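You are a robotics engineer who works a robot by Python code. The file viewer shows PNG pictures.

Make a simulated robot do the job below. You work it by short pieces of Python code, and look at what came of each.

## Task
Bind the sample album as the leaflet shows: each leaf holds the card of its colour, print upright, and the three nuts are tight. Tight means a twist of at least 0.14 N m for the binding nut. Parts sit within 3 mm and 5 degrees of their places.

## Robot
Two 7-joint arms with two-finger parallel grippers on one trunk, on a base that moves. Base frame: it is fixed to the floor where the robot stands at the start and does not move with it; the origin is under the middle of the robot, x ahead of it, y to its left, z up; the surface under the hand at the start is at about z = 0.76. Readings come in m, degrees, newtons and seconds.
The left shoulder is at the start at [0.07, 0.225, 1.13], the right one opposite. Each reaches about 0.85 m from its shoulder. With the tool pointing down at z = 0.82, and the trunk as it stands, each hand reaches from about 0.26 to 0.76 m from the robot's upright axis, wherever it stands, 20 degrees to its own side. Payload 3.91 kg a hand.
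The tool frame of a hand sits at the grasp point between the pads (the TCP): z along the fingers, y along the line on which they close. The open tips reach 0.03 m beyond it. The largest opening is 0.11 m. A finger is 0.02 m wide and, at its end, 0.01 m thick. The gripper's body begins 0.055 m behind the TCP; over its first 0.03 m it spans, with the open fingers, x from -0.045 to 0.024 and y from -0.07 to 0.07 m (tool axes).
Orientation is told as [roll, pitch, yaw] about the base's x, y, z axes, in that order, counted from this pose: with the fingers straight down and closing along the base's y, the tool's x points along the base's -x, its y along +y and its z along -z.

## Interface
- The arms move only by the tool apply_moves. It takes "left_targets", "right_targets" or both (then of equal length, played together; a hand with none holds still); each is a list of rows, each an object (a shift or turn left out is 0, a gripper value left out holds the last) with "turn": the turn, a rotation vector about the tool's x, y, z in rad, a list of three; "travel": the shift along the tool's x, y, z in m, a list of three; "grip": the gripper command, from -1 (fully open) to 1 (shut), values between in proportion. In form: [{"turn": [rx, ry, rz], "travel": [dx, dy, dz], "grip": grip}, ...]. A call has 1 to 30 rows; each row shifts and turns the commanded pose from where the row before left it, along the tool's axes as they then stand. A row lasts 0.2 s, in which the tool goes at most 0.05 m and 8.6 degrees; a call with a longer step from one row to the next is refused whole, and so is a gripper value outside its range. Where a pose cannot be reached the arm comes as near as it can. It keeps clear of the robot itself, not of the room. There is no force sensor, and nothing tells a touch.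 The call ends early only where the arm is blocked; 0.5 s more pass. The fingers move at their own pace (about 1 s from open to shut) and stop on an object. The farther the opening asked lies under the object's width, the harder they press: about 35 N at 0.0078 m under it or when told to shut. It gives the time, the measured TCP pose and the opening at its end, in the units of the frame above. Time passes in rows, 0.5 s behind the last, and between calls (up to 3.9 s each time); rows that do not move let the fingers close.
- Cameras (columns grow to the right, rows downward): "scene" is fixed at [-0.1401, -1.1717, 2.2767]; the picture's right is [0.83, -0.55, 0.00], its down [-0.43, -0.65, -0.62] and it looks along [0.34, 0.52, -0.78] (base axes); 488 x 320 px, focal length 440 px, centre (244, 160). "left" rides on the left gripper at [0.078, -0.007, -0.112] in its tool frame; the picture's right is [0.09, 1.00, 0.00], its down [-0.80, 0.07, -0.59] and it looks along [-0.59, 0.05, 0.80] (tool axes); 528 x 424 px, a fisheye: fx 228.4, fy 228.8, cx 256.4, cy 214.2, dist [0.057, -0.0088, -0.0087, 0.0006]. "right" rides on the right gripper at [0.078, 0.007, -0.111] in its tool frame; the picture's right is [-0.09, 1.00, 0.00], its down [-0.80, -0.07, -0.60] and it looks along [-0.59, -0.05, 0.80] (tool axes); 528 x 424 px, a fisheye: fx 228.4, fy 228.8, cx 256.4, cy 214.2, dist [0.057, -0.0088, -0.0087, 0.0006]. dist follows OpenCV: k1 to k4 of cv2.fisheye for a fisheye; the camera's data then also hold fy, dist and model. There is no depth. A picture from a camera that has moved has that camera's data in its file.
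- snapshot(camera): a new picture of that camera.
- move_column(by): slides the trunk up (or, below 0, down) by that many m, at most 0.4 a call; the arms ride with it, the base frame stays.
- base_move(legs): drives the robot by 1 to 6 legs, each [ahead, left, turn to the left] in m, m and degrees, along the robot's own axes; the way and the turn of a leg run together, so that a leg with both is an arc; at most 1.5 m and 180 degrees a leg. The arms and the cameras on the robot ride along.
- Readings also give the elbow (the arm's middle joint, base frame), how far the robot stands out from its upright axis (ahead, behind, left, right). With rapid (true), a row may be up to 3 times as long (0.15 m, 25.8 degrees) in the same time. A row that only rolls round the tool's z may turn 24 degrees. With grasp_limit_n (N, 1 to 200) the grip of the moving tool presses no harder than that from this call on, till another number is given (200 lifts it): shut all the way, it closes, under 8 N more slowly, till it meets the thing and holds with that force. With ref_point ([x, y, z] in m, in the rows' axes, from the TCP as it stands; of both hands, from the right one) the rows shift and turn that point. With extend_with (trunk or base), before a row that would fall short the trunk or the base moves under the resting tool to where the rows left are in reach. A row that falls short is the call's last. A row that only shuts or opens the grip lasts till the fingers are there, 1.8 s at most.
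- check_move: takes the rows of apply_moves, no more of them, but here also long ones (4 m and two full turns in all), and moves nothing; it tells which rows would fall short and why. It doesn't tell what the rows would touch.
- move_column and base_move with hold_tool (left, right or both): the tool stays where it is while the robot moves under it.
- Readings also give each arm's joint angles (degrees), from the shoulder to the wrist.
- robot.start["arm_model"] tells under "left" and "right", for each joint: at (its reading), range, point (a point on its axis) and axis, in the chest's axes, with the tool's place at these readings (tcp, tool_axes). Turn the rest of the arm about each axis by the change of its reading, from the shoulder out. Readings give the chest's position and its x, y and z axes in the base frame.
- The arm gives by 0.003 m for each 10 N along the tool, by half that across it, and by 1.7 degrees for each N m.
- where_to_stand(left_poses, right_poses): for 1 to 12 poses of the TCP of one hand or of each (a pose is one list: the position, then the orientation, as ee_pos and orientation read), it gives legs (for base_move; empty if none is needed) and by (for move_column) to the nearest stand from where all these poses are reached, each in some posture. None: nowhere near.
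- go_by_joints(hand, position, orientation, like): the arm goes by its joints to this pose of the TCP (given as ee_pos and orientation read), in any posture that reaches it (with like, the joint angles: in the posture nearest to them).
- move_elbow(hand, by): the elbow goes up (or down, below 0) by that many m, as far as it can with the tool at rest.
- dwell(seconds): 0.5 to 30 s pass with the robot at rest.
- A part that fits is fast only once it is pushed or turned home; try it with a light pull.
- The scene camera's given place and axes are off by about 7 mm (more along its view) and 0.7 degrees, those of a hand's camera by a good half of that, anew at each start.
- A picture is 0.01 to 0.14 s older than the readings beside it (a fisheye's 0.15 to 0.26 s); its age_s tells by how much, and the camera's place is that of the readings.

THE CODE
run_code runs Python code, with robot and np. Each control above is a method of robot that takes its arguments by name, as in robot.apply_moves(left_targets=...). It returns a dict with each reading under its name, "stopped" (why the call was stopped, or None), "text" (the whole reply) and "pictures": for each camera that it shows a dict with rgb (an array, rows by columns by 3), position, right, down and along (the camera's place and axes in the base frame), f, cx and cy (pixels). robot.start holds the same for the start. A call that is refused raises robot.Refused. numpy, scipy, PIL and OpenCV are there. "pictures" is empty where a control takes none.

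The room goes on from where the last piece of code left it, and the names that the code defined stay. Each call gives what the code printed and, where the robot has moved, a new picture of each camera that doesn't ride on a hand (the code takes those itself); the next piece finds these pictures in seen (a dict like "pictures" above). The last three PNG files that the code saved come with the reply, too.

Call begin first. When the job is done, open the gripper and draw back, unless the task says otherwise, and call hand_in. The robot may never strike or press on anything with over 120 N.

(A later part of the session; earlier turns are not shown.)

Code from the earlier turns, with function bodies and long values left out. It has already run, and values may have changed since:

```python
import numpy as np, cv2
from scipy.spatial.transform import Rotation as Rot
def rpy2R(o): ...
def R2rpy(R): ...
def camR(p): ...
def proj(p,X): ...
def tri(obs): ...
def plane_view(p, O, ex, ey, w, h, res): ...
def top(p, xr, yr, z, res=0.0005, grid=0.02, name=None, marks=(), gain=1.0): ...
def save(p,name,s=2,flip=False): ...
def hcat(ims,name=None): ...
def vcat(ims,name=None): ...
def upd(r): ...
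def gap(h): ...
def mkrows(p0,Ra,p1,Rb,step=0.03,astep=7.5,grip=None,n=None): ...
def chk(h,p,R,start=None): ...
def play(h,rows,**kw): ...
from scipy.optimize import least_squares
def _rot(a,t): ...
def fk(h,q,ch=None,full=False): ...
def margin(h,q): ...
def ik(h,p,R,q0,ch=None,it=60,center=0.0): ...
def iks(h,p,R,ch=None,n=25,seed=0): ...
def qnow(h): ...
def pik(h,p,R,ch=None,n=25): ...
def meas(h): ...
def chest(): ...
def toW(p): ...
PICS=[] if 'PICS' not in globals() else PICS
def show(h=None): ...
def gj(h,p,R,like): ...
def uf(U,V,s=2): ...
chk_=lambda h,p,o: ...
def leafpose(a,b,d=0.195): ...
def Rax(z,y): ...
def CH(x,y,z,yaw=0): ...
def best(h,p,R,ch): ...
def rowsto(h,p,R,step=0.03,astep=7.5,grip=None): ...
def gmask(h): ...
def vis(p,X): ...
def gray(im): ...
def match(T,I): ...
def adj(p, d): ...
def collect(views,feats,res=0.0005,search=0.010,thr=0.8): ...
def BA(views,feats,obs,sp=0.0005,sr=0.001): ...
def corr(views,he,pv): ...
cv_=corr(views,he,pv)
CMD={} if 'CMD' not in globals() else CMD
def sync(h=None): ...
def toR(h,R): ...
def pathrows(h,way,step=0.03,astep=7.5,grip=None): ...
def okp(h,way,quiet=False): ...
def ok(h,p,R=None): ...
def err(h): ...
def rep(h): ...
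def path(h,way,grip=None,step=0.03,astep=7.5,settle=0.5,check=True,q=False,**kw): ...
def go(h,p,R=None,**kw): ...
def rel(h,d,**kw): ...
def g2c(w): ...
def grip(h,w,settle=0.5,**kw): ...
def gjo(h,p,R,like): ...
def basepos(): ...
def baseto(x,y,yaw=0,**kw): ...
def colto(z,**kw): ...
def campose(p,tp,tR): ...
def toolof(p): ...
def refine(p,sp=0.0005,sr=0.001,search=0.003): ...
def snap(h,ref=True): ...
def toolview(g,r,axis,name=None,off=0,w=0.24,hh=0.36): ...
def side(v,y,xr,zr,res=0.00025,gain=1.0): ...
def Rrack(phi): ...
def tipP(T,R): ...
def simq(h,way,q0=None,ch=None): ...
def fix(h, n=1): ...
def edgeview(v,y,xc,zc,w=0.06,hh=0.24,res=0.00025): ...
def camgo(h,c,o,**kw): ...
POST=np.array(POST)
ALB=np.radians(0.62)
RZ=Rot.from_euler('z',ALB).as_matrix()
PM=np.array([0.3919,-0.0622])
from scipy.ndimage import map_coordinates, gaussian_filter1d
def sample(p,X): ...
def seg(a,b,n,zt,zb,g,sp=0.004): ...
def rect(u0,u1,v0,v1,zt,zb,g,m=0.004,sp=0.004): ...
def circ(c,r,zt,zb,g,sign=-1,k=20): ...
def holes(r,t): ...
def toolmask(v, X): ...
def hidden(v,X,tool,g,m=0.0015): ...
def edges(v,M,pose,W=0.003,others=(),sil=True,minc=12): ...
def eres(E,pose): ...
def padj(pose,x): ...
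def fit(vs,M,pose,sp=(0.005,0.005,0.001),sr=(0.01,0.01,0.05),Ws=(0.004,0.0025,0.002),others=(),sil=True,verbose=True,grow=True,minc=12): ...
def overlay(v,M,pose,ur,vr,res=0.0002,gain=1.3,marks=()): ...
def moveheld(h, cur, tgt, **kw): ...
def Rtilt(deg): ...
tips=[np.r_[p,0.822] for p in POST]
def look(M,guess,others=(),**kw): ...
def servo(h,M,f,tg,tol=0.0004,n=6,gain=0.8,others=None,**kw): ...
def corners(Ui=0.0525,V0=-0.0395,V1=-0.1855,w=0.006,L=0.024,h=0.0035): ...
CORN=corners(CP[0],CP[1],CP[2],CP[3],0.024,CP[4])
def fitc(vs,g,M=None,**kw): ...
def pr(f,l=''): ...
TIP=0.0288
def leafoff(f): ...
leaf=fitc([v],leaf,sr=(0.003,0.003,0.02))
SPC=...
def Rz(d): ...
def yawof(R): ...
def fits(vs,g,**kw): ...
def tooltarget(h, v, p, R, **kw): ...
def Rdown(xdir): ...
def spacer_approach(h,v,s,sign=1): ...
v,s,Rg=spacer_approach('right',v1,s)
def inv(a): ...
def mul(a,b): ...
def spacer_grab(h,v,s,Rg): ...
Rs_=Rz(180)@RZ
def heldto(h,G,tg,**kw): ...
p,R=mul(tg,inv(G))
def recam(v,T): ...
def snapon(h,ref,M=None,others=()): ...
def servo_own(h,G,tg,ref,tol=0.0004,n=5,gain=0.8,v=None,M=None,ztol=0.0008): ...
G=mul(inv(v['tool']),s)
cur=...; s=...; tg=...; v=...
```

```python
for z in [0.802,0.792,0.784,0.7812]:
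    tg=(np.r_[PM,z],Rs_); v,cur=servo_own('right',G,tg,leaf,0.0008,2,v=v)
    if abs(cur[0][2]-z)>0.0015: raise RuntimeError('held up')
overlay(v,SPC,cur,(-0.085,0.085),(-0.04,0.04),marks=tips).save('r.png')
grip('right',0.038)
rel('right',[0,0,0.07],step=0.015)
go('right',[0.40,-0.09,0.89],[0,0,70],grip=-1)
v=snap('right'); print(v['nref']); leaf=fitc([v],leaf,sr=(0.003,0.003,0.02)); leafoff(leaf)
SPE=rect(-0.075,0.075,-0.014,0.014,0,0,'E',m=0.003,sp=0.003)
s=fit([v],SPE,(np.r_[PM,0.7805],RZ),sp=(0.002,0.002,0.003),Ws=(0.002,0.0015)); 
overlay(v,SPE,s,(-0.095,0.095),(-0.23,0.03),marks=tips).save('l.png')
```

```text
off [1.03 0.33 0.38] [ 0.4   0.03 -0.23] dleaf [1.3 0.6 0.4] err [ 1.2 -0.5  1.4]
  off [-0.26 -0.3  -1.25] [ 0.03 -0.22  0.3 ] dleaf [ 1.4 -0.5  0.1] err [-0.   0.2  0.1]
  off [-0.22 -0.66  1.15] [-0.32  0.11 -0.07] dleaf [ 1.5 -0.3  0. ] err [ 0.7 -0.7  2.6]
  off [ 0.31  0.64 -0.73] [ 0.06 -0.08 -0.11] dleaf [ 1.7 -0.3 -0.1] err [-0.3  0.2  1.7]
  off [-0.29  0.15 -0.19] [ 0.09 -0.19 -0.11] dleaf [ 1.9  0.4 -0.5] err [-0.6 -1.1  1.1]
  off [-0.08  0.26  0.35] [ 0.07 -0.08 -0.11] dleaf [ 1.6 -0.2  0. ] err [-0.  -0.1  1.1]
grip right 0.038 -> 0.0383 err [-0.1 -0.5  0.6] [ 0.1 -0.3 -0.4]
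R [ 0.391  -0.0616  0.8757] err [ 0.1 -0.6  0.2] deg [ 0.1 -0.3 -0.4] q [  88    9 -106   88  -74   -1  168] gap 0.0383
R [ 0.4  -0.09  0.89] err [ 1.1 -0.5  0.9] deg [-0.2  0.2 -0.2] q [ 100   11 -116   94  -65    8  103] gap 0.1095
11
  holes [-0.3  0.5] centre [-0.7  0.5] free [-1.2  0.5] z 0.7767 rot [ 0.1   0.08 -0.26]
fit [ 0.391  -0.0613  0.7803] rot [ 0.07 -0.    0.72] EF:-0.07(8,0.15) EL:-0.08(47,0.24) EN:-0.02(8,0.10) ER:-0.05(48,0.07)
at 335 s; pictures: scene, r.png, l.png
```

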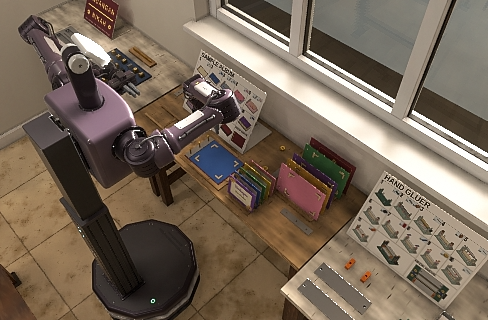

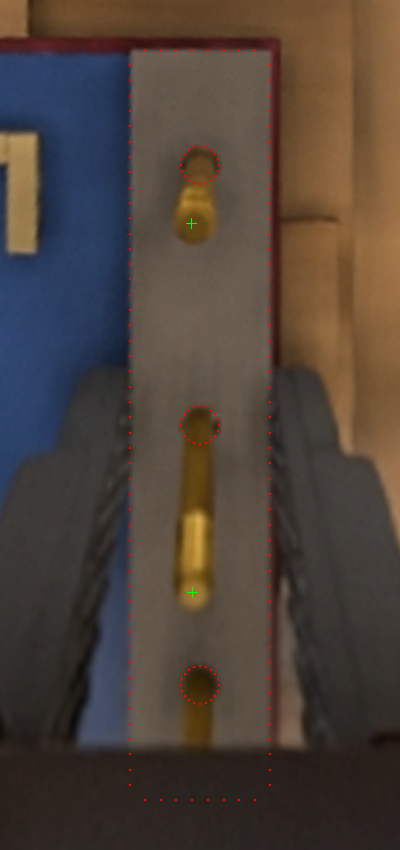

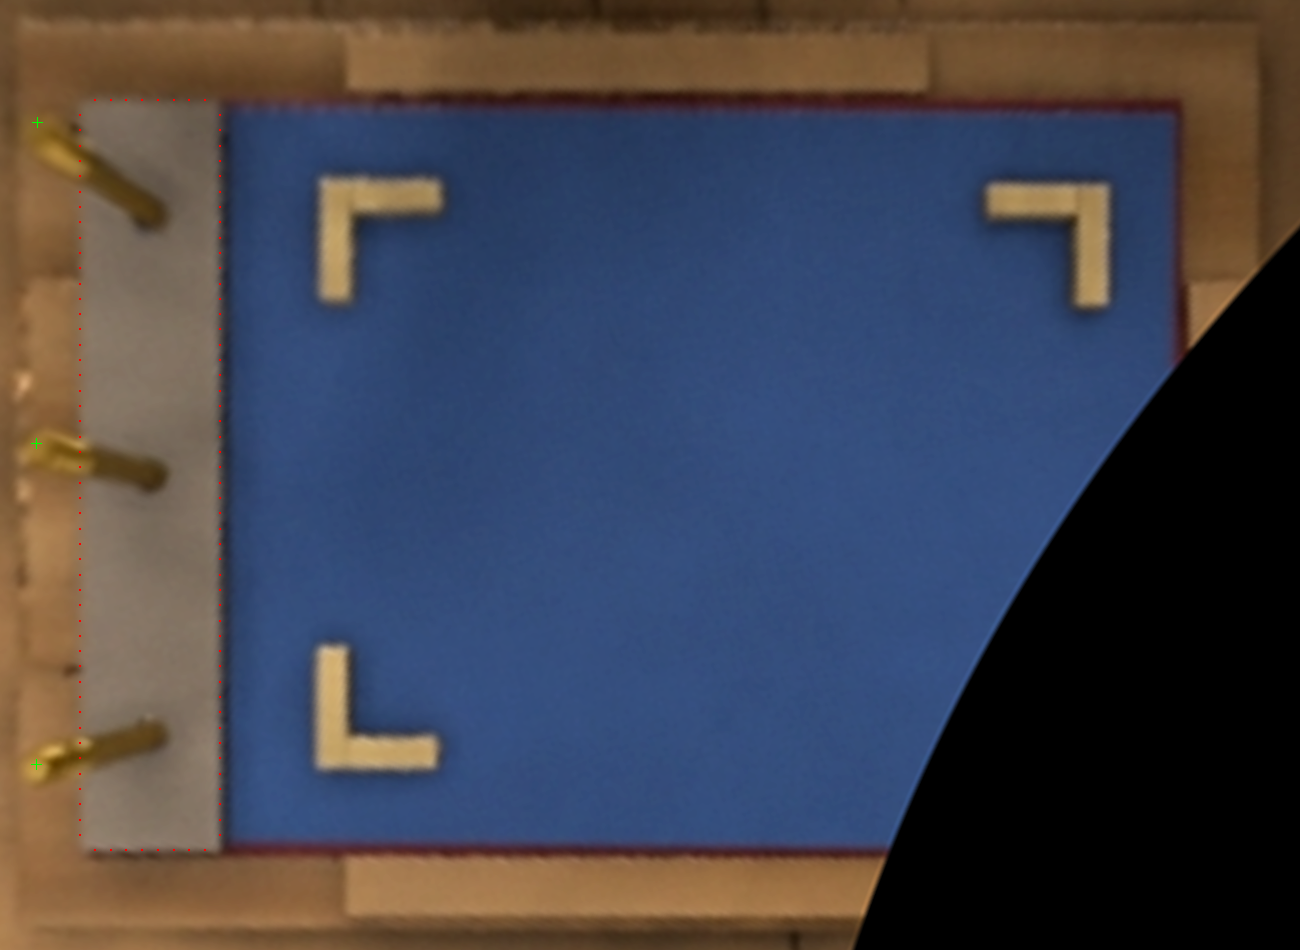

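```python
def postobs(v,P,z0,z1):
    d=np.r_[P,0]-v['position']; dz=v['position'][2]-0.81; d[2]=0; hd=np.linalg.norm(d); d/=hd; n=np.array([-d[1],d[0],0])
    if hd/dz<0.33: return None
    s=np.arange(-0.006,0.00601,0.0001); zs=np.arange(z0,z1,0.001)
    X=np.r_[P,0]+s[None,:,None]*n+zs[:,None,None]*np.array([0,0,1]); good=np.array([toolmask(v,x[::20]).all() for x in X])
    if good.sum()<4: return None
    o=[]
    for row in sample(v,X[good]):
        # brass is poor in blue: use colour gradient at two edges 6 mm apart
        g=np.linalg.norm(gaussian_filter1d(row,4,axis=0,order=1,mode='nearest'),axis=1)
        best=None
        for w in (56,58,60,62,64):
            c=np.sqrt(g[:-w]*g[w:]); k=int(np.argmax(c))
            if best is None or c[k]>best[0]: best=(c[k],(s[k]+s[k+w])/2)
        if best[0]>0.8: o.append(best[1])
    if len(o)<4: return None
    return n[:2],np.median(o),1.48*np.median(np.abs(o-np.median(o)))
def fitposts(vs,z0=0.79,z1=0.817,verbose=True):
    x=np.r_[PM,ALB]
    for it in range(2):
        A=[];B=[];Wt=[]
        for v in vs:
            for u in (0.052,0,-0.052):
                dr=np.array([np.cos(x[2]),np.sin(x[2])]); o=postobs(v,x[:2]+u*dr,z0,z1)
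                if o is None: continue
                A.append(np.r_[o[0],u*(o[0]@np.array([-dr[1],dr[0]]))]); B.append(o[1]); Wt.append(1/np.hypot(0.0002,o[2]))
        A=np.array(A);B=np.array(B);Wt=np.array(Wt); pri=np.r_[PM,ALB]-x
        s=least_squares(lambda d:np.r_[(A@d-B)*Wt,(d-pri)/np.array([0.002,0.002,0.004])],np.zeros(3),loss='soft_l1',x_scale=[1e-3,1e-3,1e-2]); x=x+s.x
    if verbose: print('posts',np.round(x[:2],4),'yaw %.2f'%np.degrees(x[2]),'res',np.round((A@s.x-B)*1000,2))
    return x
print('old views'); fitposts([cv_[i] for i in (0,1,3,6,7,15,16,18)])
vs=[v]
for c,o in [([0.39,-0.20,0.96],[0,0,90]),([0.29,-0.10,0.965],[0,0,25]),([0.47,-0.15,0.965],[0,0,140])]:
    camgo('right',c,o); vs.append(snap('right')); print(vs[-1]['nref']); leafoff(fitc([vs[-1]],leaf,sr=(0.003,0.003,0.02)))
x=fitposts(vs)
```

```text
old views
posts [ 0.392  -0.0622] yaw 0.60 res [-0.09  0.01  0.01 -0.09 -0.09 -0.29 -0.11 -0.21 -0.31  0.01  0.41  0.21  0.1  -0.01 -0.01  0.14 -0.21 -0.01  0.09 -0.71  0.49 -0.41  0.19]
R [ 0.3967 -0.1215  0.8485] err [-0.1  0.6  0.6] deg [ 0.3 -0.  -0.2] q [  98   13 -124   95  -57    5   81] gap 0.1095
8
  holes [-0.3  0.5] centre [-0.8  0.5] free [-1.4  0.5] z 0.7765 rot [ 0.03  0.04 -0.33]
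R [ 0.364  -0.0729  0.8535] err [ 0.5 -0.6  0.4] deg [ 0.2 -0.   0. ] q [  88   11 -110   94  -69   -4  148] gap 0.1095
0
  holes [-0.3  0.3] centre [-0.6  0.3] free [-1.   0.3] z 0.7770 rot [ 0.04 -0.13 -0.21]
R [ 0.4142 -0.0944  0.8535] err [-0.5  0.7  2. ] deg [ 0.1  0.2 -0.1] q [ 102    5 -129   90  -52   12   35] gap 0.1095
26
  holes [0.1 0.5] centre [-0.5  0.5] free [-1.2  0.5] z 0.7769 rot [ 0.02  0.09 -0.36]
posts [ 0.3911 -0.0619] yaw 0.65 res [-0.02 -0.09 -0.1  -0.01 -0.19 -0.2   0.06  0.09  0.12  0.12  0.32  0.09]
at 344 s; pictures: scene
```

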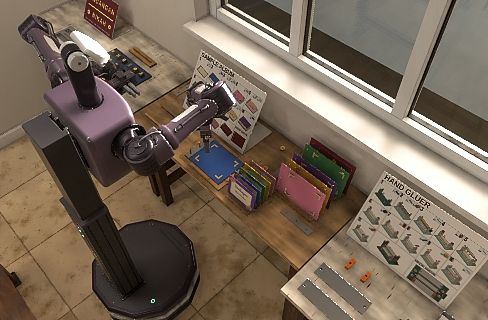

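```python
def setposts(x):
    global PM,ALB,RZ,POST,tips
    PM=x[:2].copy(); ALB=x[2]; RZ=Rz(np.degrees(ALB)); POST=np.array([PM+u*RZ[:2,0] for u in(0.052,0,-0.052)]); tips=[np.r_[p,0.822] for p in POST]
RZ0=RZ.copy()
def Rrack(phi):
    f=np.radians(phi); return RZ0@Rax([-np.sin(f),0,-np.cos(f)],[-np.cos(f),0,np.sin(f)])
setposts(x); leaf=fitc(vs,leaf,sr=(0.003,0.003,0.02)); leafoff(leaf)
path('right',[([0.39,-0.12,0.95],[0,0,120]),([0.38,-0.27,0.97],[0,0,90])])
colto(1.32)
baseto(-0.05,-0.27)
show()
RC_R=Rax([0.26,0.966,0],[0,0,1]); print(RC_R)
simq('right',[([0.38,-0.44,0.88],Rrack(10)),([0.38,-0.44,1.0],Rrack(10)),([0.33,-0.4,0.98],Rax([0.2,0.7,-0.7],[-0.7,0.5,0.5])),([0.31,-0.31,0.96],RC_R)])
pik('left',[0.37,-0.25,1.0],rpy2R([0,0,-195]))
```

```text
holes [0.6 0.1] centre [0.1 0.1] free [-0.6  0.1] z 0.7766 rot [-0.06  0.03 -0.33]
R [ 0.38 -0.27  0.97] err [-0.8  1.6  1.1] deg [ 0.1 -0.1  0.1] q [ 118   43 -125  116  -68   11   69] gap 0.1095
chest [-0.0442 -0.0784  1.3166]
base [-0.0567 -0.2677 -0.1   ] chest [-0.0495 -0.2683  1.3174]
left t=352.1 [ 0.2611 -0.0068  1.1109] [-158.3  -89.7   68.1] gap 0.0081 q [-18. 106. -40. 113.  46.  73.  74.] elb [0.05 0.24 1.38]
right t=352.1 [ 0.3747 -0.4623  1.051 ] [ 0.1 -0.  89.7] gap 0.1095 q [ 119.   43. -125.  117.  -68.   12.   69.] elb [ 0.22 -0.69  1.42]
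[[-0.9656  0.      0.2599]
 [ 0.2599  0.      0.9656]
 [ 0.      1.      0.    ]]
[ 0.38 -0.44  0.88] [  85   32 -117   89  -65    5   56] m 19 e 0.0
[ 0.38 -0.44  1.  ] [ 107   34 -123  102  -68   18   64] m 16 e 0.0
[ 0.33 -0.4   0.98] [ 59  76 -89 124 -30   5  88] m 20 e 0.0
[ 0.31 -0.31  0.96] [ 17  58 -70 105   3  35 125] m 39 e 0.0
  q [ 106.   12. -118.  101.  -63.   10.  -17.] m 21 elbow [0.31 0.   1.39] wrist [ 0.37 -0.25  1.19]
at 352 s; pictures: scene
```

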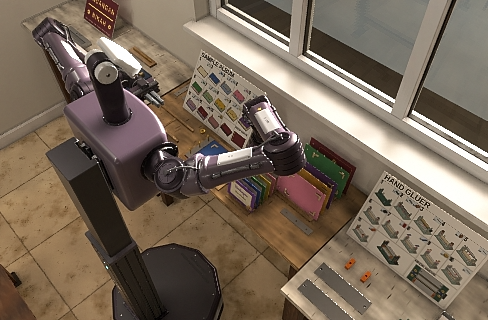

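```python
gjo('left',[0.32,0.0,1.08],[0,0,-170],[100,50,-115,110,-68,0,-20]); grip('left',0.11)
CX={'purple':0.3437,'blue':0.3719,'green':0.4001,'yellow':0.4283,'pink':0.4565}
yc=-0.438
def card_hover(c):
    R=Rrack(10); T=np.array([CX[c],yc,0.870])
    path('right',[(tipP(T-R[:,2]*0.07,R),R),(tipP(T-R[:,2]*0.012,R),R)],grip=g2c(0.016)); upd(robot.dwell(seconds=0.5))
    v=snap('right'); print(v['tool'][0]+v['tool'][1][:,2]*TIP,v['gap'])
    save(v,'l.png',1.6,True); top(v,(CX[c]-0.05,CX[c]+0.05),(-0.49,-0.38),0.870,0.00015,0.01,'r.png',gain=1.3); return v
v=card_hover('blue')
```

```text
L [0.32 0.   1.08] err [-0.3  0.6 -0.1] deg [ 0.1 -0.1  0.2] q [ 125   66 -124  128  -80    9  -20] gap 0.0081
grip left 0.11 -> 0.1098 err [-0.4  0.7 -0.5] [0.1 0.2 0.1]
R [ 0.3792 -0.4379  0.9114] err [ 0.5 -0.4 -2.2] deg [0.3 0.  0.1] q [  97   31 -127   96  -60   11   63] gap 0.0159
[ 0.374  -0.438   0.8813] 0.0159
at 363 s; pictures: scene, l.png, r.png
```

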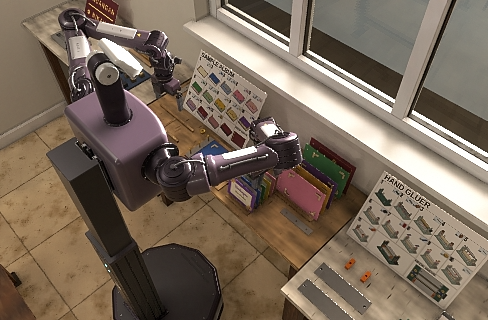

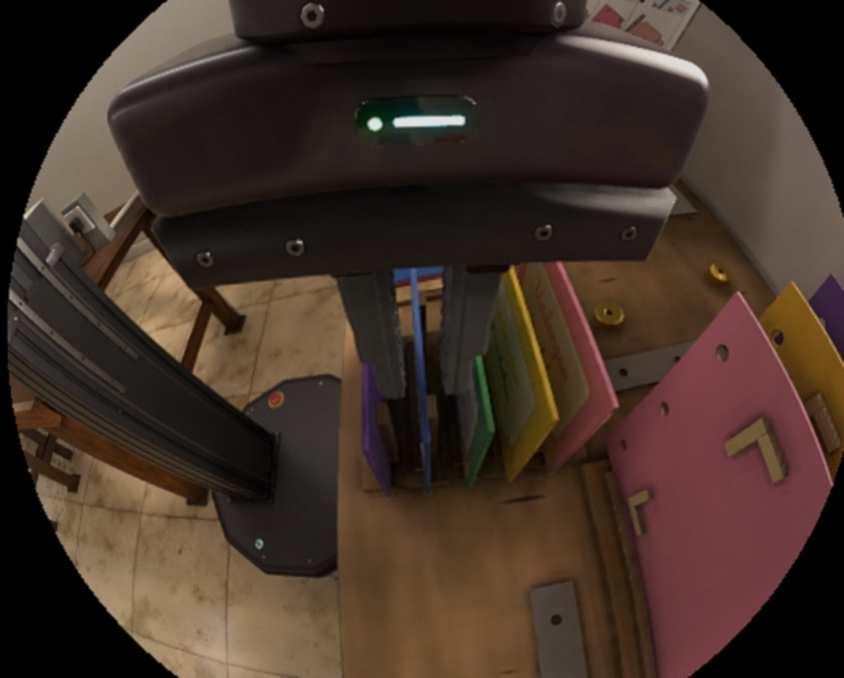

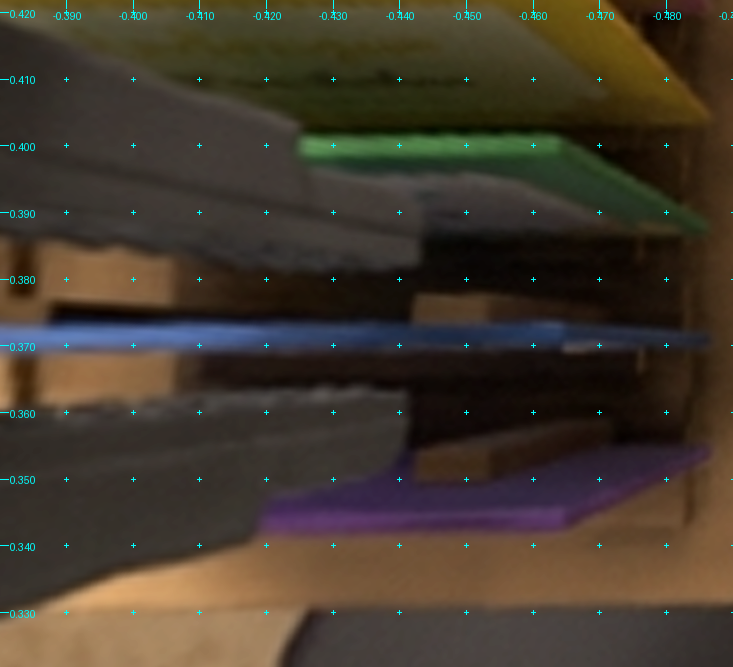

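```python
def card_take(c):
    R=Rrack(10); T=np.array([CX[c],yc,0.870])
    go('right',tipP(T+R[:,2]*0.018,R),R,step=0.008)
    grip('right',0.0); assert gap('right')>0.0008
    Rl=Rrack(8.5)
    path('right',[(tipP(T+R[:,2]*0.008+[-0.002,0,0],Rl),Rl),(tipP(T-R[:,2]*0.10+[-0.004,0,0],Rl),Rl)],step=0.012)
card_take('blue')
HC=np.array([0.31,-0.31,0.96])
path('right',[([0.37,-0.43,1.02],Rrack(5)),([0.33,-0.38,1.0],Rax([0.2,0.7,-0.7],[-0.7,0.5,0.5])),(HC,RC_R)])
# card frame: origin at the centre of its face, u toward its top edge, v toward its left edge
def cardguess():
    p,R=CMD['right']; u=-R[:,2]; w=R[:,1]; vv=np.cross(w,u)
    return p+R@np.array([-0.044,0.0015,0.012+0.052]),np.c_[u,vv,w]
cg=cardguess(); print(cg)
GC0=(np.array([0,0,0.024]),np.array([[0,1,0],[1,0,0],[0,0,-1.]]))
p,R=mul(cg,inv(GC0)); print(p,R2rpy(R))
go('left',p+[0,0,0.05],R)
v=snap('left'); save(v,'l.png',2,True)
CARD=rect(-0.052,0.052,-0.072,0.072,0,-0.003,'E',sp=0.003)
c=fit([v],CARD,cg,others=[(CMD['right'],0.002)],sp=(0.005,0.005,0.001))
overlay(v,CARD,c,(-0.07,0.08),(-0.09,0.09)).save('r.png')
```

```text
R [ 0.374  -0.438   0.8818] err [ 0.2  0.8 -1.6] deg [0.3 0.  0.1] q [  93   30 -128   94  -58    9   62] gap 0.0159
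grip right 0.0 -> 0.0019 err [-1.2 -1.4  2. ] [0.2 0.1 0.1]
R [ 0.3897 -0.4378  0.9982] err [-0.  -0.2  0.8] deg [-0.1 -0.2  0.1] q [ 106   34 -122  103  -68   16   65] gap 0.0019
R [ 0.31 -0.31  0.96] err [-0.8 -0.3  1.3] deg [0.2 0.  0.2] q [  47   57 -110  106   28   32  138] gap 0.0019
(array([ 0.3691, -0.2596,  0.9615]), array([[-0.2599,  0.9656,  0.    ],
       [-0.9656, -0.2599,  0.    ],
       [-0.    ,  0.    ,  1.    ]]))
[ 0.3691 -0.2596  0.9855] [  0.       0.     164.9358]
L [ 0.3691 -0.2596  1.0355] err [ 0.5 -0.7  0.1] deg [ 0.1 -0.1  0.3] q [ 109   13 -114  104  -66   13  -15] gap 0.1098
fit [ 0.3681 -0.2627  0.9638] rot [  -0.14    0.26 -104.85] EF:0.27(34,0.14) EL:0.29(33,0.12) EN:0.26(46,0.12) ER:0.30(33,0.20)
at 377 s; pictures: scene, l.png, r.png
```

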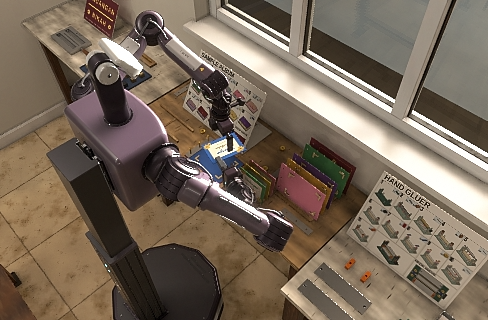

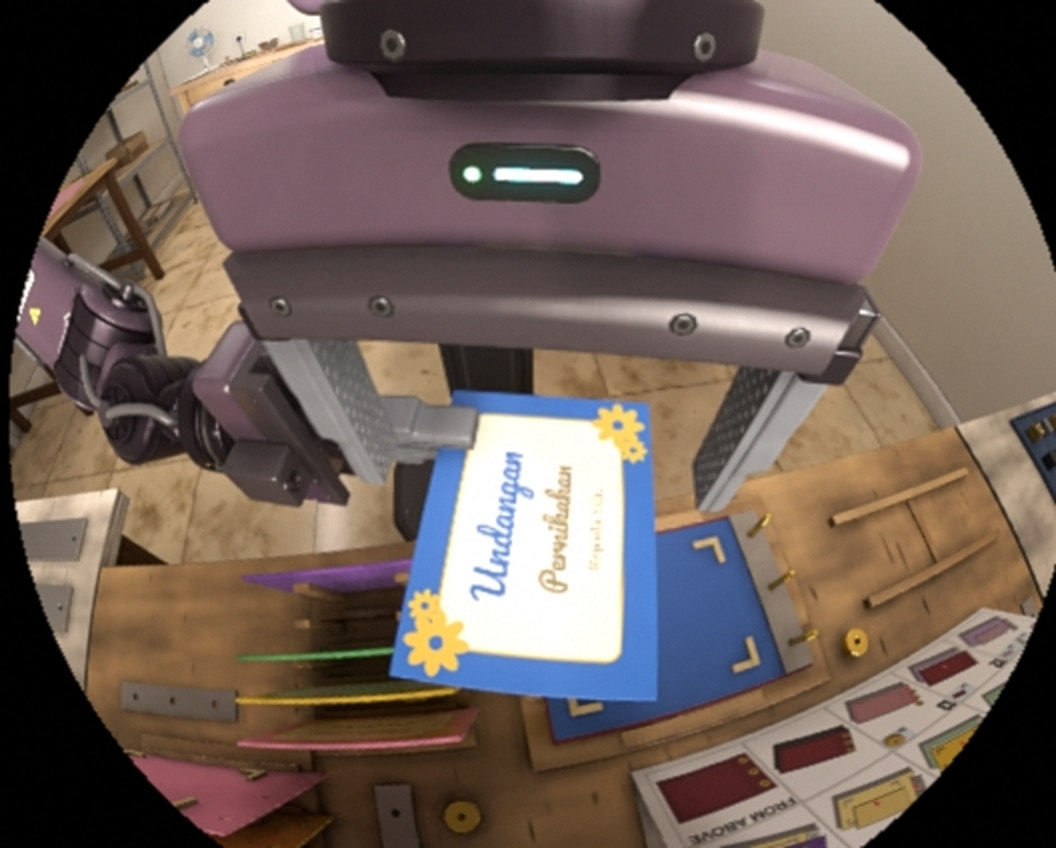

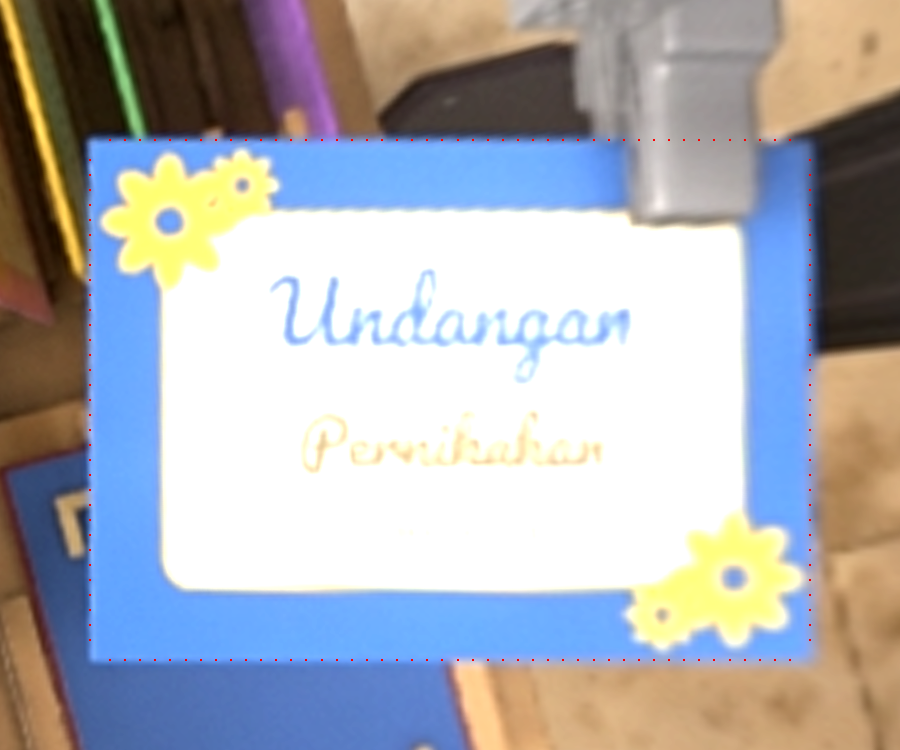

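```python
GC0=(np.array([0,0,0.0245]),np.array([[0,1,0],[1,0,0],[0,0,-1.]]))
def fitcard(v,g,others=(),**kw):
    a=dict(sp=(0.004,0.004,0.003),sr=(0.02,0.02,0.03),Ws=(0.003,0.002,0.0015),verbose=False); a.update(kw)
    return fit([v],CARD,g,others=others,**a)
def intool(v,c):
    G=mul(inv(v['tool']),c); print('  in tool',np.round(G[0]*1000,2),np.round(np.degrees(Rot.from_matrix(G[1]@GC0[1].T).as_rotvec()),2)); return G
def card_approach(v,c):
    for dz in (0.012,0.0045,0.0):
        for k in range(3):
            p,R=mul(c,inv((GC0[0]+[0,0,dz],GC0[1]))); tooltarget('left',v,p,R,step=0.006,q=True)
            v=snap('left',False); c=fitcard(v,c,[(CMD['right'],0.002)]); G=intool(v,c)
            if abs(G[0][1])<0.001 and abs(G[0][2]-GC0[0][2]-dz)<(0.0006 if dz==0 else 0.002): break
    overlay(v,CARD,c,(-0.07,0.08),(-0.09,0.09),gain=1).save('r.png'); return v,c
v,c=card_approach(v,c)
b=snap('right',False); save(b,'l.png',2,True)
```

```text
in tool [-0.02  1.06 35.58] [ 0.39  0.28 -0.01]
  in tool [ 0.38  1.04 35.95] [ 0.25  0.16 -0.03]
  in tool [ 0.27 -0.07 36.36] [ 0.48  0.08 -0.04]
  in tool [ 0.42  0.17 28.69] [ 0.19 -0.03 -0.03]
  in tool [ 0.07 -0.11 25.07] [-0.12 -0.05 -0.03]
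at 384 s; pictures: scene, r.png, l.png
```

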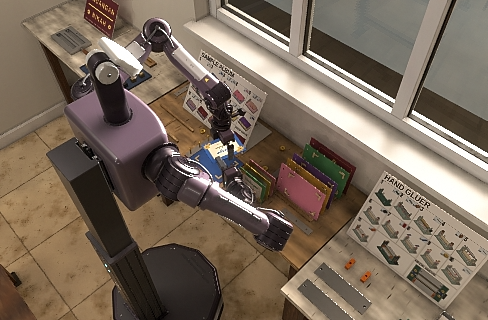

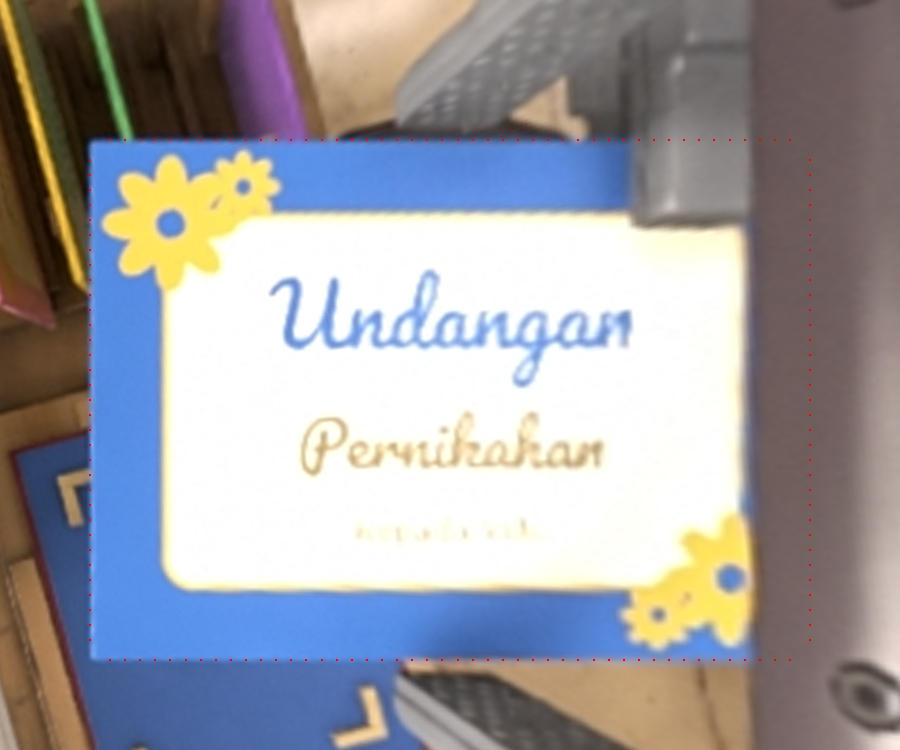

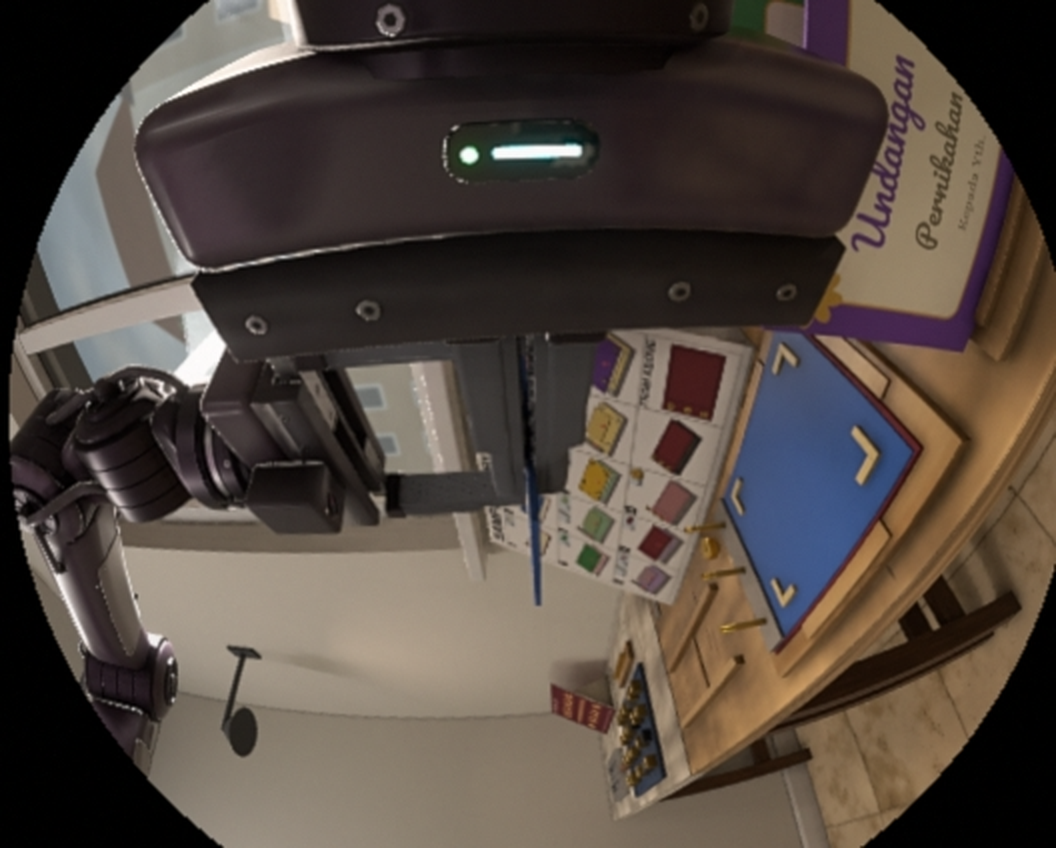

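```python
def card_swap(c):
    grip('left',0.099); g=gap('left'); assert 0.1015<g<0.105,g
    v=snap('left',False); c=fitcard(v,c,[(CMD['right'],0.002)]); intool(v,c)
    grip('right',0.02)
    rel('right',-CMD['right'][1][:,2]*0.06,step=0.015)
    v=snap('left',False); c=fitcard(v,c,verbose=True); G=intool(v,c)
    overlay(v,CARD,c,(-0.07,0.08),(-0.09,0.09),gain=1).save('r.png'); return G
GC=card_swap(c)
```

```text
grip left 0.099 -> 0.103 err [-0.1  0.2 -0.4] [0.4 0.1 0. ]
  in tool [-0.55  0.55 24.49] [-0.33  0.06  0.  ]
grip right 0.02 -> 0.02 err [-0.2 -0.3  0.7] [0.3 0.  0.1]
R [ 0.2944 -0.3679  0.96  ] err [-0.5 -0.9  3.2] deg [ 0.4 -0.1  0.1] q [  48   66 -113  107   30   40  138] gap 0.02
fit [ 0.3683 -0.2638  0.9651] rot [   1.46    0.84 -104.83] EF:0.02(29,0.07) EL:-0.01(33,0.06) EN:-0.01(31,0.06)
  in tool [-0.55  0.59 24.45] [-0.14  0.08  0.03]
at 390 s; pictures: scene, r.png
```

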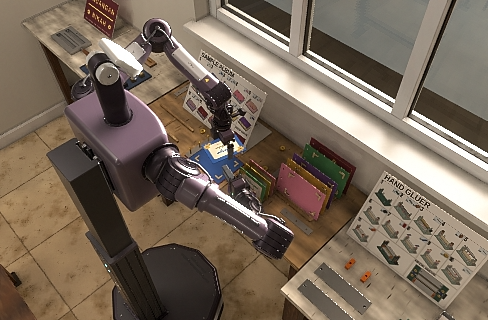

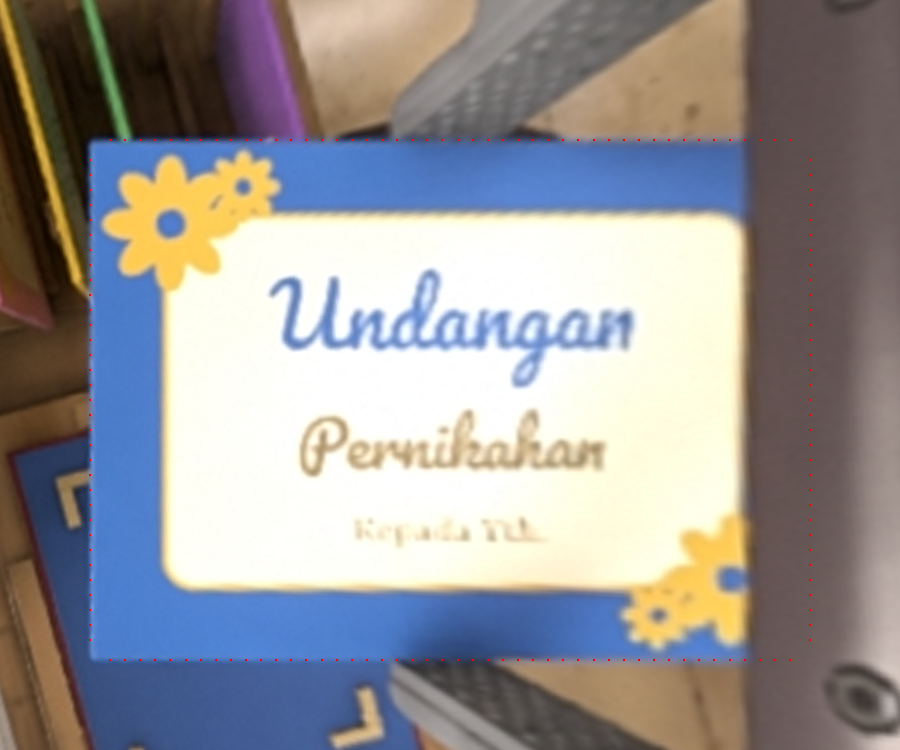

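```python
CORNO=[m for m in CORN if m[6][2]=='L' and m[6][4]=='o']
def cardtg(leaf,h): return mul(leaf,(np.array([0,-0.112,h]),np.eye(3)))
def flat(f): return f[0],Rz(yawof(f[1]))
leaf=flat(leaf)
rel('right',[0.0,-0.06,0.03])
p,R=mul(cardtg(leaf,0.07),inv(GC))
path('left',[([0.38,-0.19,0.95],None),(p,R)],step=0.02,astep=6)
v=snap('left'); print(v['nref']); l2=fitc([v],leaf,CORNO,sr=(0.002,0.002,0.02),Ws=(0.003,0.002)); leafoff(l2)
heldto('left',GC,cardtg(leaf,0.02),step=0.012)
v=snap('left'); print(v['nref']); l2=fitc([v],leaf,CORNO,sr=(0.002,0.002,0.02),Ws=(0.003,0.002)); leafoff(l2)
c=fitcard(v,mul(v['tool'],GC),verbose=True); intool(v,c)
overlay(v,CORN,l2,(-0.09,0.09),(-0.2,0.03),gain=1).save('l.png')
```

```text
R [ 0.2944 -0.4279  0.99  ] err [-2.2 -0.1 -0.3] deg [ 0.5 -0.1  0.1] q [  50   76 -112  110   27   47  140] gap 0.02
L [ 0.3918 -0.1732  0.8711] err [-0.1 -0.   0.1] deg [ 0.1 -0.1 -0.2] q [  81   25 -113   90  -63   -9   65] gap 0.103
8
  holes [0.6 0.2] centre [0.1 0.2] free [-0.4  0.2] z 0.7767 rot [-0.   -0.   -0.29]
L [ 0.3918 -0.1732  0.8211] err [-0.8  0.1  0.3] deg [ 0.1 -0.1 -0.2] q [  75   22 -115   83  -58  -10   62] gap 0.103
5
  holes [0.6 0. ] centre [0.2 0. ] free [-0.2  0. ] z 0.7765 rot [ 0.    0.   -0.24]
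fit [ 0.391  -0.1732  0.7972] rot [-0.13 -0.08  0.3 ] EF:-0.01(29,0.21) EL:0.00(33,0.26) EN:-0.02(31,0.05)
  in tool [-0.92  0.89 24.2 ] [-0.14 -0.22 -0.05]
at 399 s; pictures: scene, l.png
```

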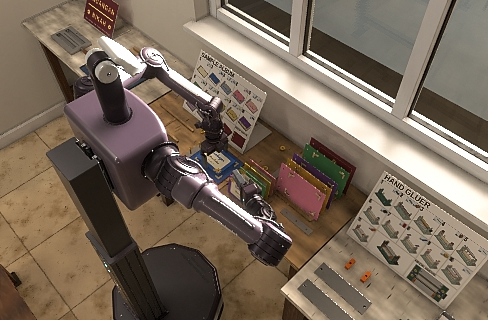

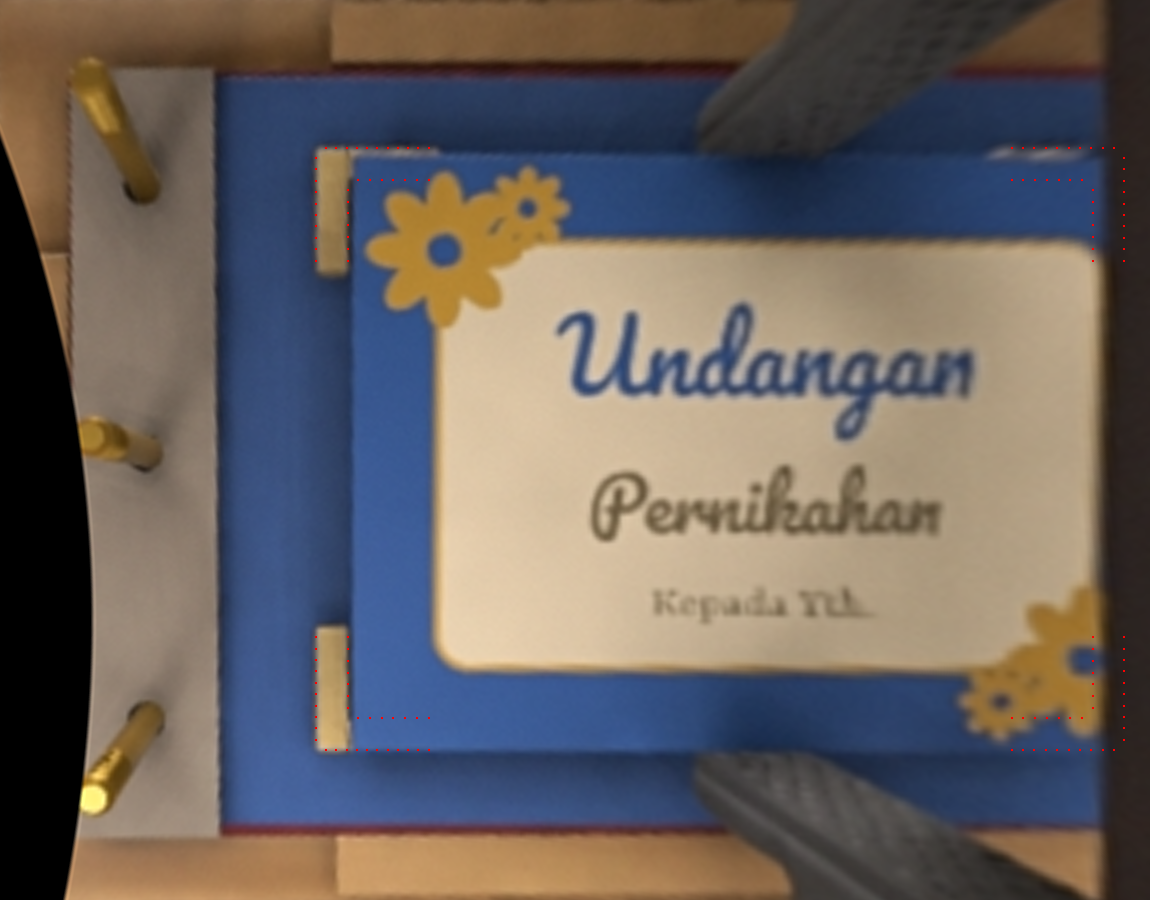

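```python
vref=[p for p in PICS if p['h']=='left'][-3]
def slip(v,vref,G):
    o=[]
    for uv in [(0.035,0.052),(0.012,0.02),(0.012,-0.025),(-0.012,0.02),(-0.03,0.05)]:
        ims=[]
        for p,sz in ((vref,0.022),(v,0.028)):
            c=mul(p['tool'],G); im=plane_view(p,c[0]+c[1]@np.r_[uv,0],-c[1][:,1],-c[1][:,0],sz,sz,0.0002).astype(np.float32); ims.append(im[...,0]-0.5*im[...,2])
        d,s=match(*ims); o.append(np.round(d*0.2,2) if d is not None else None)
    return o
print(vref['id'],slip(v,vref,GC))
v=None
for h_,tol in [(0.0095,0.00025),(0.0065,0.0004),(0.0048,0.0005)]:
    tg=cardtg(leaf,h_); v,cur=servo_own('left',GC,tg,leaf,tol,6 if h_>0.009 else 2,v=v,M=CORNO,gain=0.7,ztol=0.0006)
    sl=slip(v,vref,GC); print(h_,sl)
    if np.abs(np.array(sl,float)).max()>0.5 or abs(cur[0][2]-tg[0][2])>0.001: break
overlay(v,CORN,leaf,(-0.09,0.09),(-0.2,0.03),gain=1).save('l.png')
```

```text
120 [array([0.01, 0.04], dtype=float32), array([-0.01,  0.  ], dtype=float32), array([ 0.01, -0.02], dtype=float32), None, array([ 0.27, -0.28], dtype=float32)]
  off [-1.79  0.98 10.97] [ 0.16 -0.07 -0.18] dleaf [-0.1  0.1  0.1] err [-0.8  0.1  0.3]
  off [-0.7   0.22 -0.22] [-0.25  0.31  0.25] dleaf [-1.7  0.  -0.3] err [-0.4  0.6  0.6]
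  off [-0.23 -0.15  0.2 ] [ 0.3   0.02 -0.25] dleaf [-0.3  0.2  0.3] err [-1.1  0.3  0.1]
0.0095 [array([0.01, 0.03], dtype=float32), array([-0.01, -0.  ], dtype=float32), array([ 0.01, -0.02], dtype=float32), None, array([ 0.28, -0.29], dtype=float32)]
Traceback (most recent call last):
  File "code72", line 16, in <module>
    if np.abs(np.array(sl,float)).max()>0.5 or abs(cur[0][2]-tg[0][2])>0.001: break
              ~~~~~~~~^^^^^^^^^^
ValueError: setting an array element with a sequence. The requested array has an inhomogeneous shape after 1 dimensions. The detected shape was (5,) + inhomogeneous part.
at 401 s; pictures: scene
```

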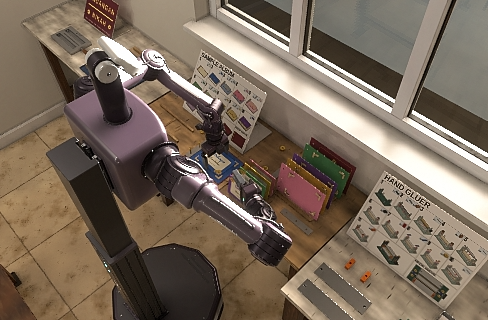

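```python
def slip(v,vref,G):
    o=[]
    for uv in [(0.035,0.052),(0.012,0.02),(0.012,-0.025)]:
        ims=[]
        for p,sz in ((vref,0.022),(v,0.028)):
            c=mul(p['tool'],G); im=plane_view(p,c[0]+c[1]@np.r_[uv,0],-c[1][:,1],-c[1][:,0],sz,sz,0.0002).astype(np.float32); ims.append(gray(im))
        d,s=match(*ims); o.append(np.round(d*0.2,2) if d is not None else np.array([9.,9.]))
    return np.array(o,float)
def cornerr(cur,tg):
    C=np.array([[a*0.052,b*0.072,0] for a in(-1,1) for b in(-1,1)]); return ((cur[0]+C@cur[1].T)-(tg[0]+C@tg[1].T))
def card_servo(G,tg,leaf,tol,n,v=None,gain=0.7):
    for i in range(n+1):
        if v is None: v=snapon('left',leaf,CORNO)
        cur=mul(v['tool'],G); e=cur[0]-tg[0]; ea=Rot.from_matrix(cur[1]@tg[1].T).as_rotvec(); ce=np.abs(cornerr(cur,tg)[:,:2]).max()
        print('  off',np.round(e*1000,2),np.round(np.degrees(ea),2),'worst %.2f'%(ce*1000),'err',np.round(err('left')[0],1))
        if (ce<tol and abs(e[2])<0.0007) or i==n: return v,cur
        g=gain if np.abs(e[:2]).max()<0.002 else 1
        moveheld('left',cur,(cur[0]-e*np.array([g,g,1]),Rot.from_rotvec(-ea*gain).as_matrix()@cur[1]),step=0.002,astep=2,q=True,check=False); v=None
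v,cur=card_servo(GC,cardtg(leaf,0.009),leaf,0.00035,6,v)
v,cur=card_servo(GC,cardtg(leaf,0.0062),leaf,0.0006,1,v); print(slip(v,vref,GC).ravel())
overlay(v,CORN,leaf,(-0.09,0.09),(-0.2,0.03),gain=1).save('l.png')
```

```text
off [-0.23 -0.15  0.7 ] [ 0.3   0.02 -0.25] worst 0.54 err [-1.1  0.3  0.1]
  off [ 1.25 -1.44 -0.05] [-0.08 -0.32  0.26] worst 1.67 err [ 0.2 -1.7  0.5]
  off [-0.36  0.17  0.32] [-0.   -0.23 -0.24] worst 0.66 err [-1.3  0.4 -0.2]
  off [ 0.38  0.16 -0.18] [-0.14  0.17  0.08] worst 0.47 err [-0.7 -0.4  0.9]
  off [-0.02 -0.81  0.06] [-0.11  0.15  0.05] worst 0.86 err [-0.4 -1.   1.1]
  off [ 0.12  0.4  -0.58] [ 0.32 -0.11  0.04] worst 0.44 err [-0.3 -1.  -0.1]
  off [ 0.03 -0.65  1.01] [0.01 0.32 0.05] worst 0.70 err [-0.9 -0.8  0.2]
  off [ 0.03 -0.65  3.81] [0.01 0.32 0.05] worst 0.70 err [-0.9 -0.8  0.2]
  off [ 0.4   0.41 -0.31] [-0.02 -0.38  0.07] worst 0.49 err [-0.6  0.4  0.3]
[-0.07  0.06 -0.06 -0.02  0.07 -0.03]
at 409 s; pictures: scene, l.png
```

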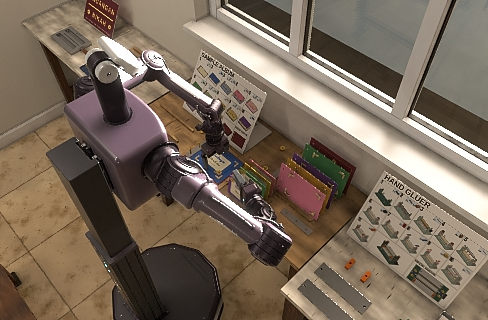

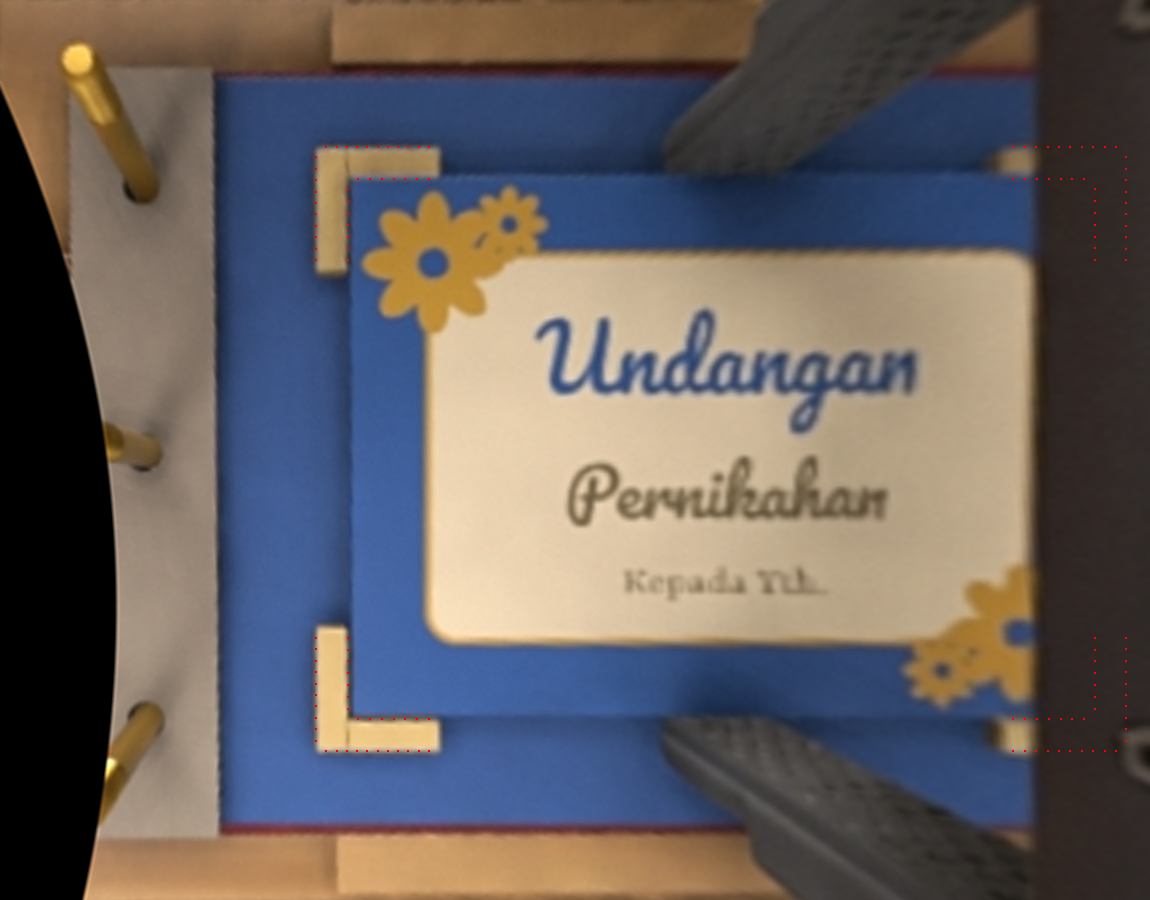

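```python
rel('left',[0,0,-0.0012],check=False)
v=snapon('left',leaf,CORNO); print(slip(v,vref,GC).ravel(),(mul(v['tool'],GC)[0]-cardtg(leaf,0)[0])*1000)
grip('left',0.11)
rel('left',[0,0,0.05],step=0.01)
def cardcheck(leaf,name='l.png'):
    vs=[]
    for p,o in [([0.392,-0.235,0.885],[0,0,-90]),([0.34,-0.19,0.885],[0,0,-170])]:
        go('left',p,o,q=True); vs.append(snap('left'))
    l2=fitc(vs,leaf,[m for m in CORN if m[6][4]=='o'],sr=(0.002,0.002,0.02)); leafoff(l2)
    vcat([overlay(v,CORN,l2,(-0.085,0.085),(-0.215,0.02),res=0.00025,gain=1.1) for v in vs],name)
    return vs,l2
vs,l2=cardcheck(leaf)
# pose of the card from its print, against the picture taken while it was held
def printpose(vs,vref,G,guess):
    pts=[(0.037,0.055),(0.012,0.025),(0.012,0),(0.012,-0.025),(-0.009,0.015),(-0.009,-0.015),(-0.036,-0.042),(-0.036,0.055)]; cur=guess
    for it in range(2):
        O=[]
        for v in vs:
            for uv in pts:
                c=mul(vref['tool'],G); T=gray(plane_view(vref,c[0]+c[1]@np.r_[uv,0],-c[1][:,1],-c[1][:,0],0.018,0.018,0.0002))
                X=cur[0]+cur[1]@np.r_[uv,0]
                if not toolmask(v,np.array([X+[a,b,0] for a in(-0.012,0.012) for b in(-0.012,0.012)])).all(): continue
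                d,s=match(T,gray(plane_view(v,X,-cur[1][:,1],-cur[1][:,0],0.026,0.026,0.0002)))
                if d is not None and s>0.8: O.append((v,np.r_[uv,0],proj(v,X-(cur[1][:,1]*d[0]+cur[1][:,0]*d[1])*0.0002)))
        def fun(x):
            c=padj(cur,x); return np.concatenate([proj(v,c[0]+c[1]@P)-u for v,P,u in O])
        s=least_squares(fun,np.zeros(6),loss='soft_l1',f_scale=0.2,x_scale=[1e-3]*3+[1e-2]*3); cur=padj(cur,s.x)
    return cur,len(O),np.median(np.abs(s.fun))
def cardreport(vs,vref,G,leaf):
    for v in vs:
        l=fitc([v],leaf,[m for m in CORN if m[6][4]=='o'],sr=(0.002,0.002,0.02))
        c,n,e=printpose([v],vref,G,cardtg(l,0.003)); d=mul(inv(cardtg(l,0)),c)
        print('card in pocket: mm',np.round(d[0]*1000,2),'deg',np.round(np.degrees(Rot.from_matrix(d[1]).as_rotvec()),2),n,round(e,2))
cardreport(vs,vref,GC,l2)
```

```text
L [ 0.3927 -0.1723  0.8051] err [ 0.3 -1.   0.4] deg [ 0.2 -0.2  0.1] q [  73   21 -115   80  -56  -11   60] gap 0.103
[-0.07  0.06 -0.06 -0.02  0.07 -0.03] [0.4542 0.0688 4.4848]
grip left 0.11 -> 0.1098 err [ 0.6 -0.6 -0.2] [0.2 0.1 0.2]
L [ 0.3927 -0.1723  0.8551] err [-0.7  1.   0.4] deg [0.2 0.1 0.2] q [  78   24 -113   88  -62  -10   64] gap 0.1098
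  holes [ 0.5 -0.2] centre [ 0.1 -0.2] free [-0.4 -0.2] z 0.7769 rot [ 0.05  0.02 -0.26]
card in pocket: mm [-0.02  0.79  2.75] deg [-1.4  -0.42  0.26] 8 0.07
card in pocket: mm [-0.09  0.89  2.65] deg [-0.89  0.2   0.34] 8 0.04
at 418 s; pictures: scene, l.png
```

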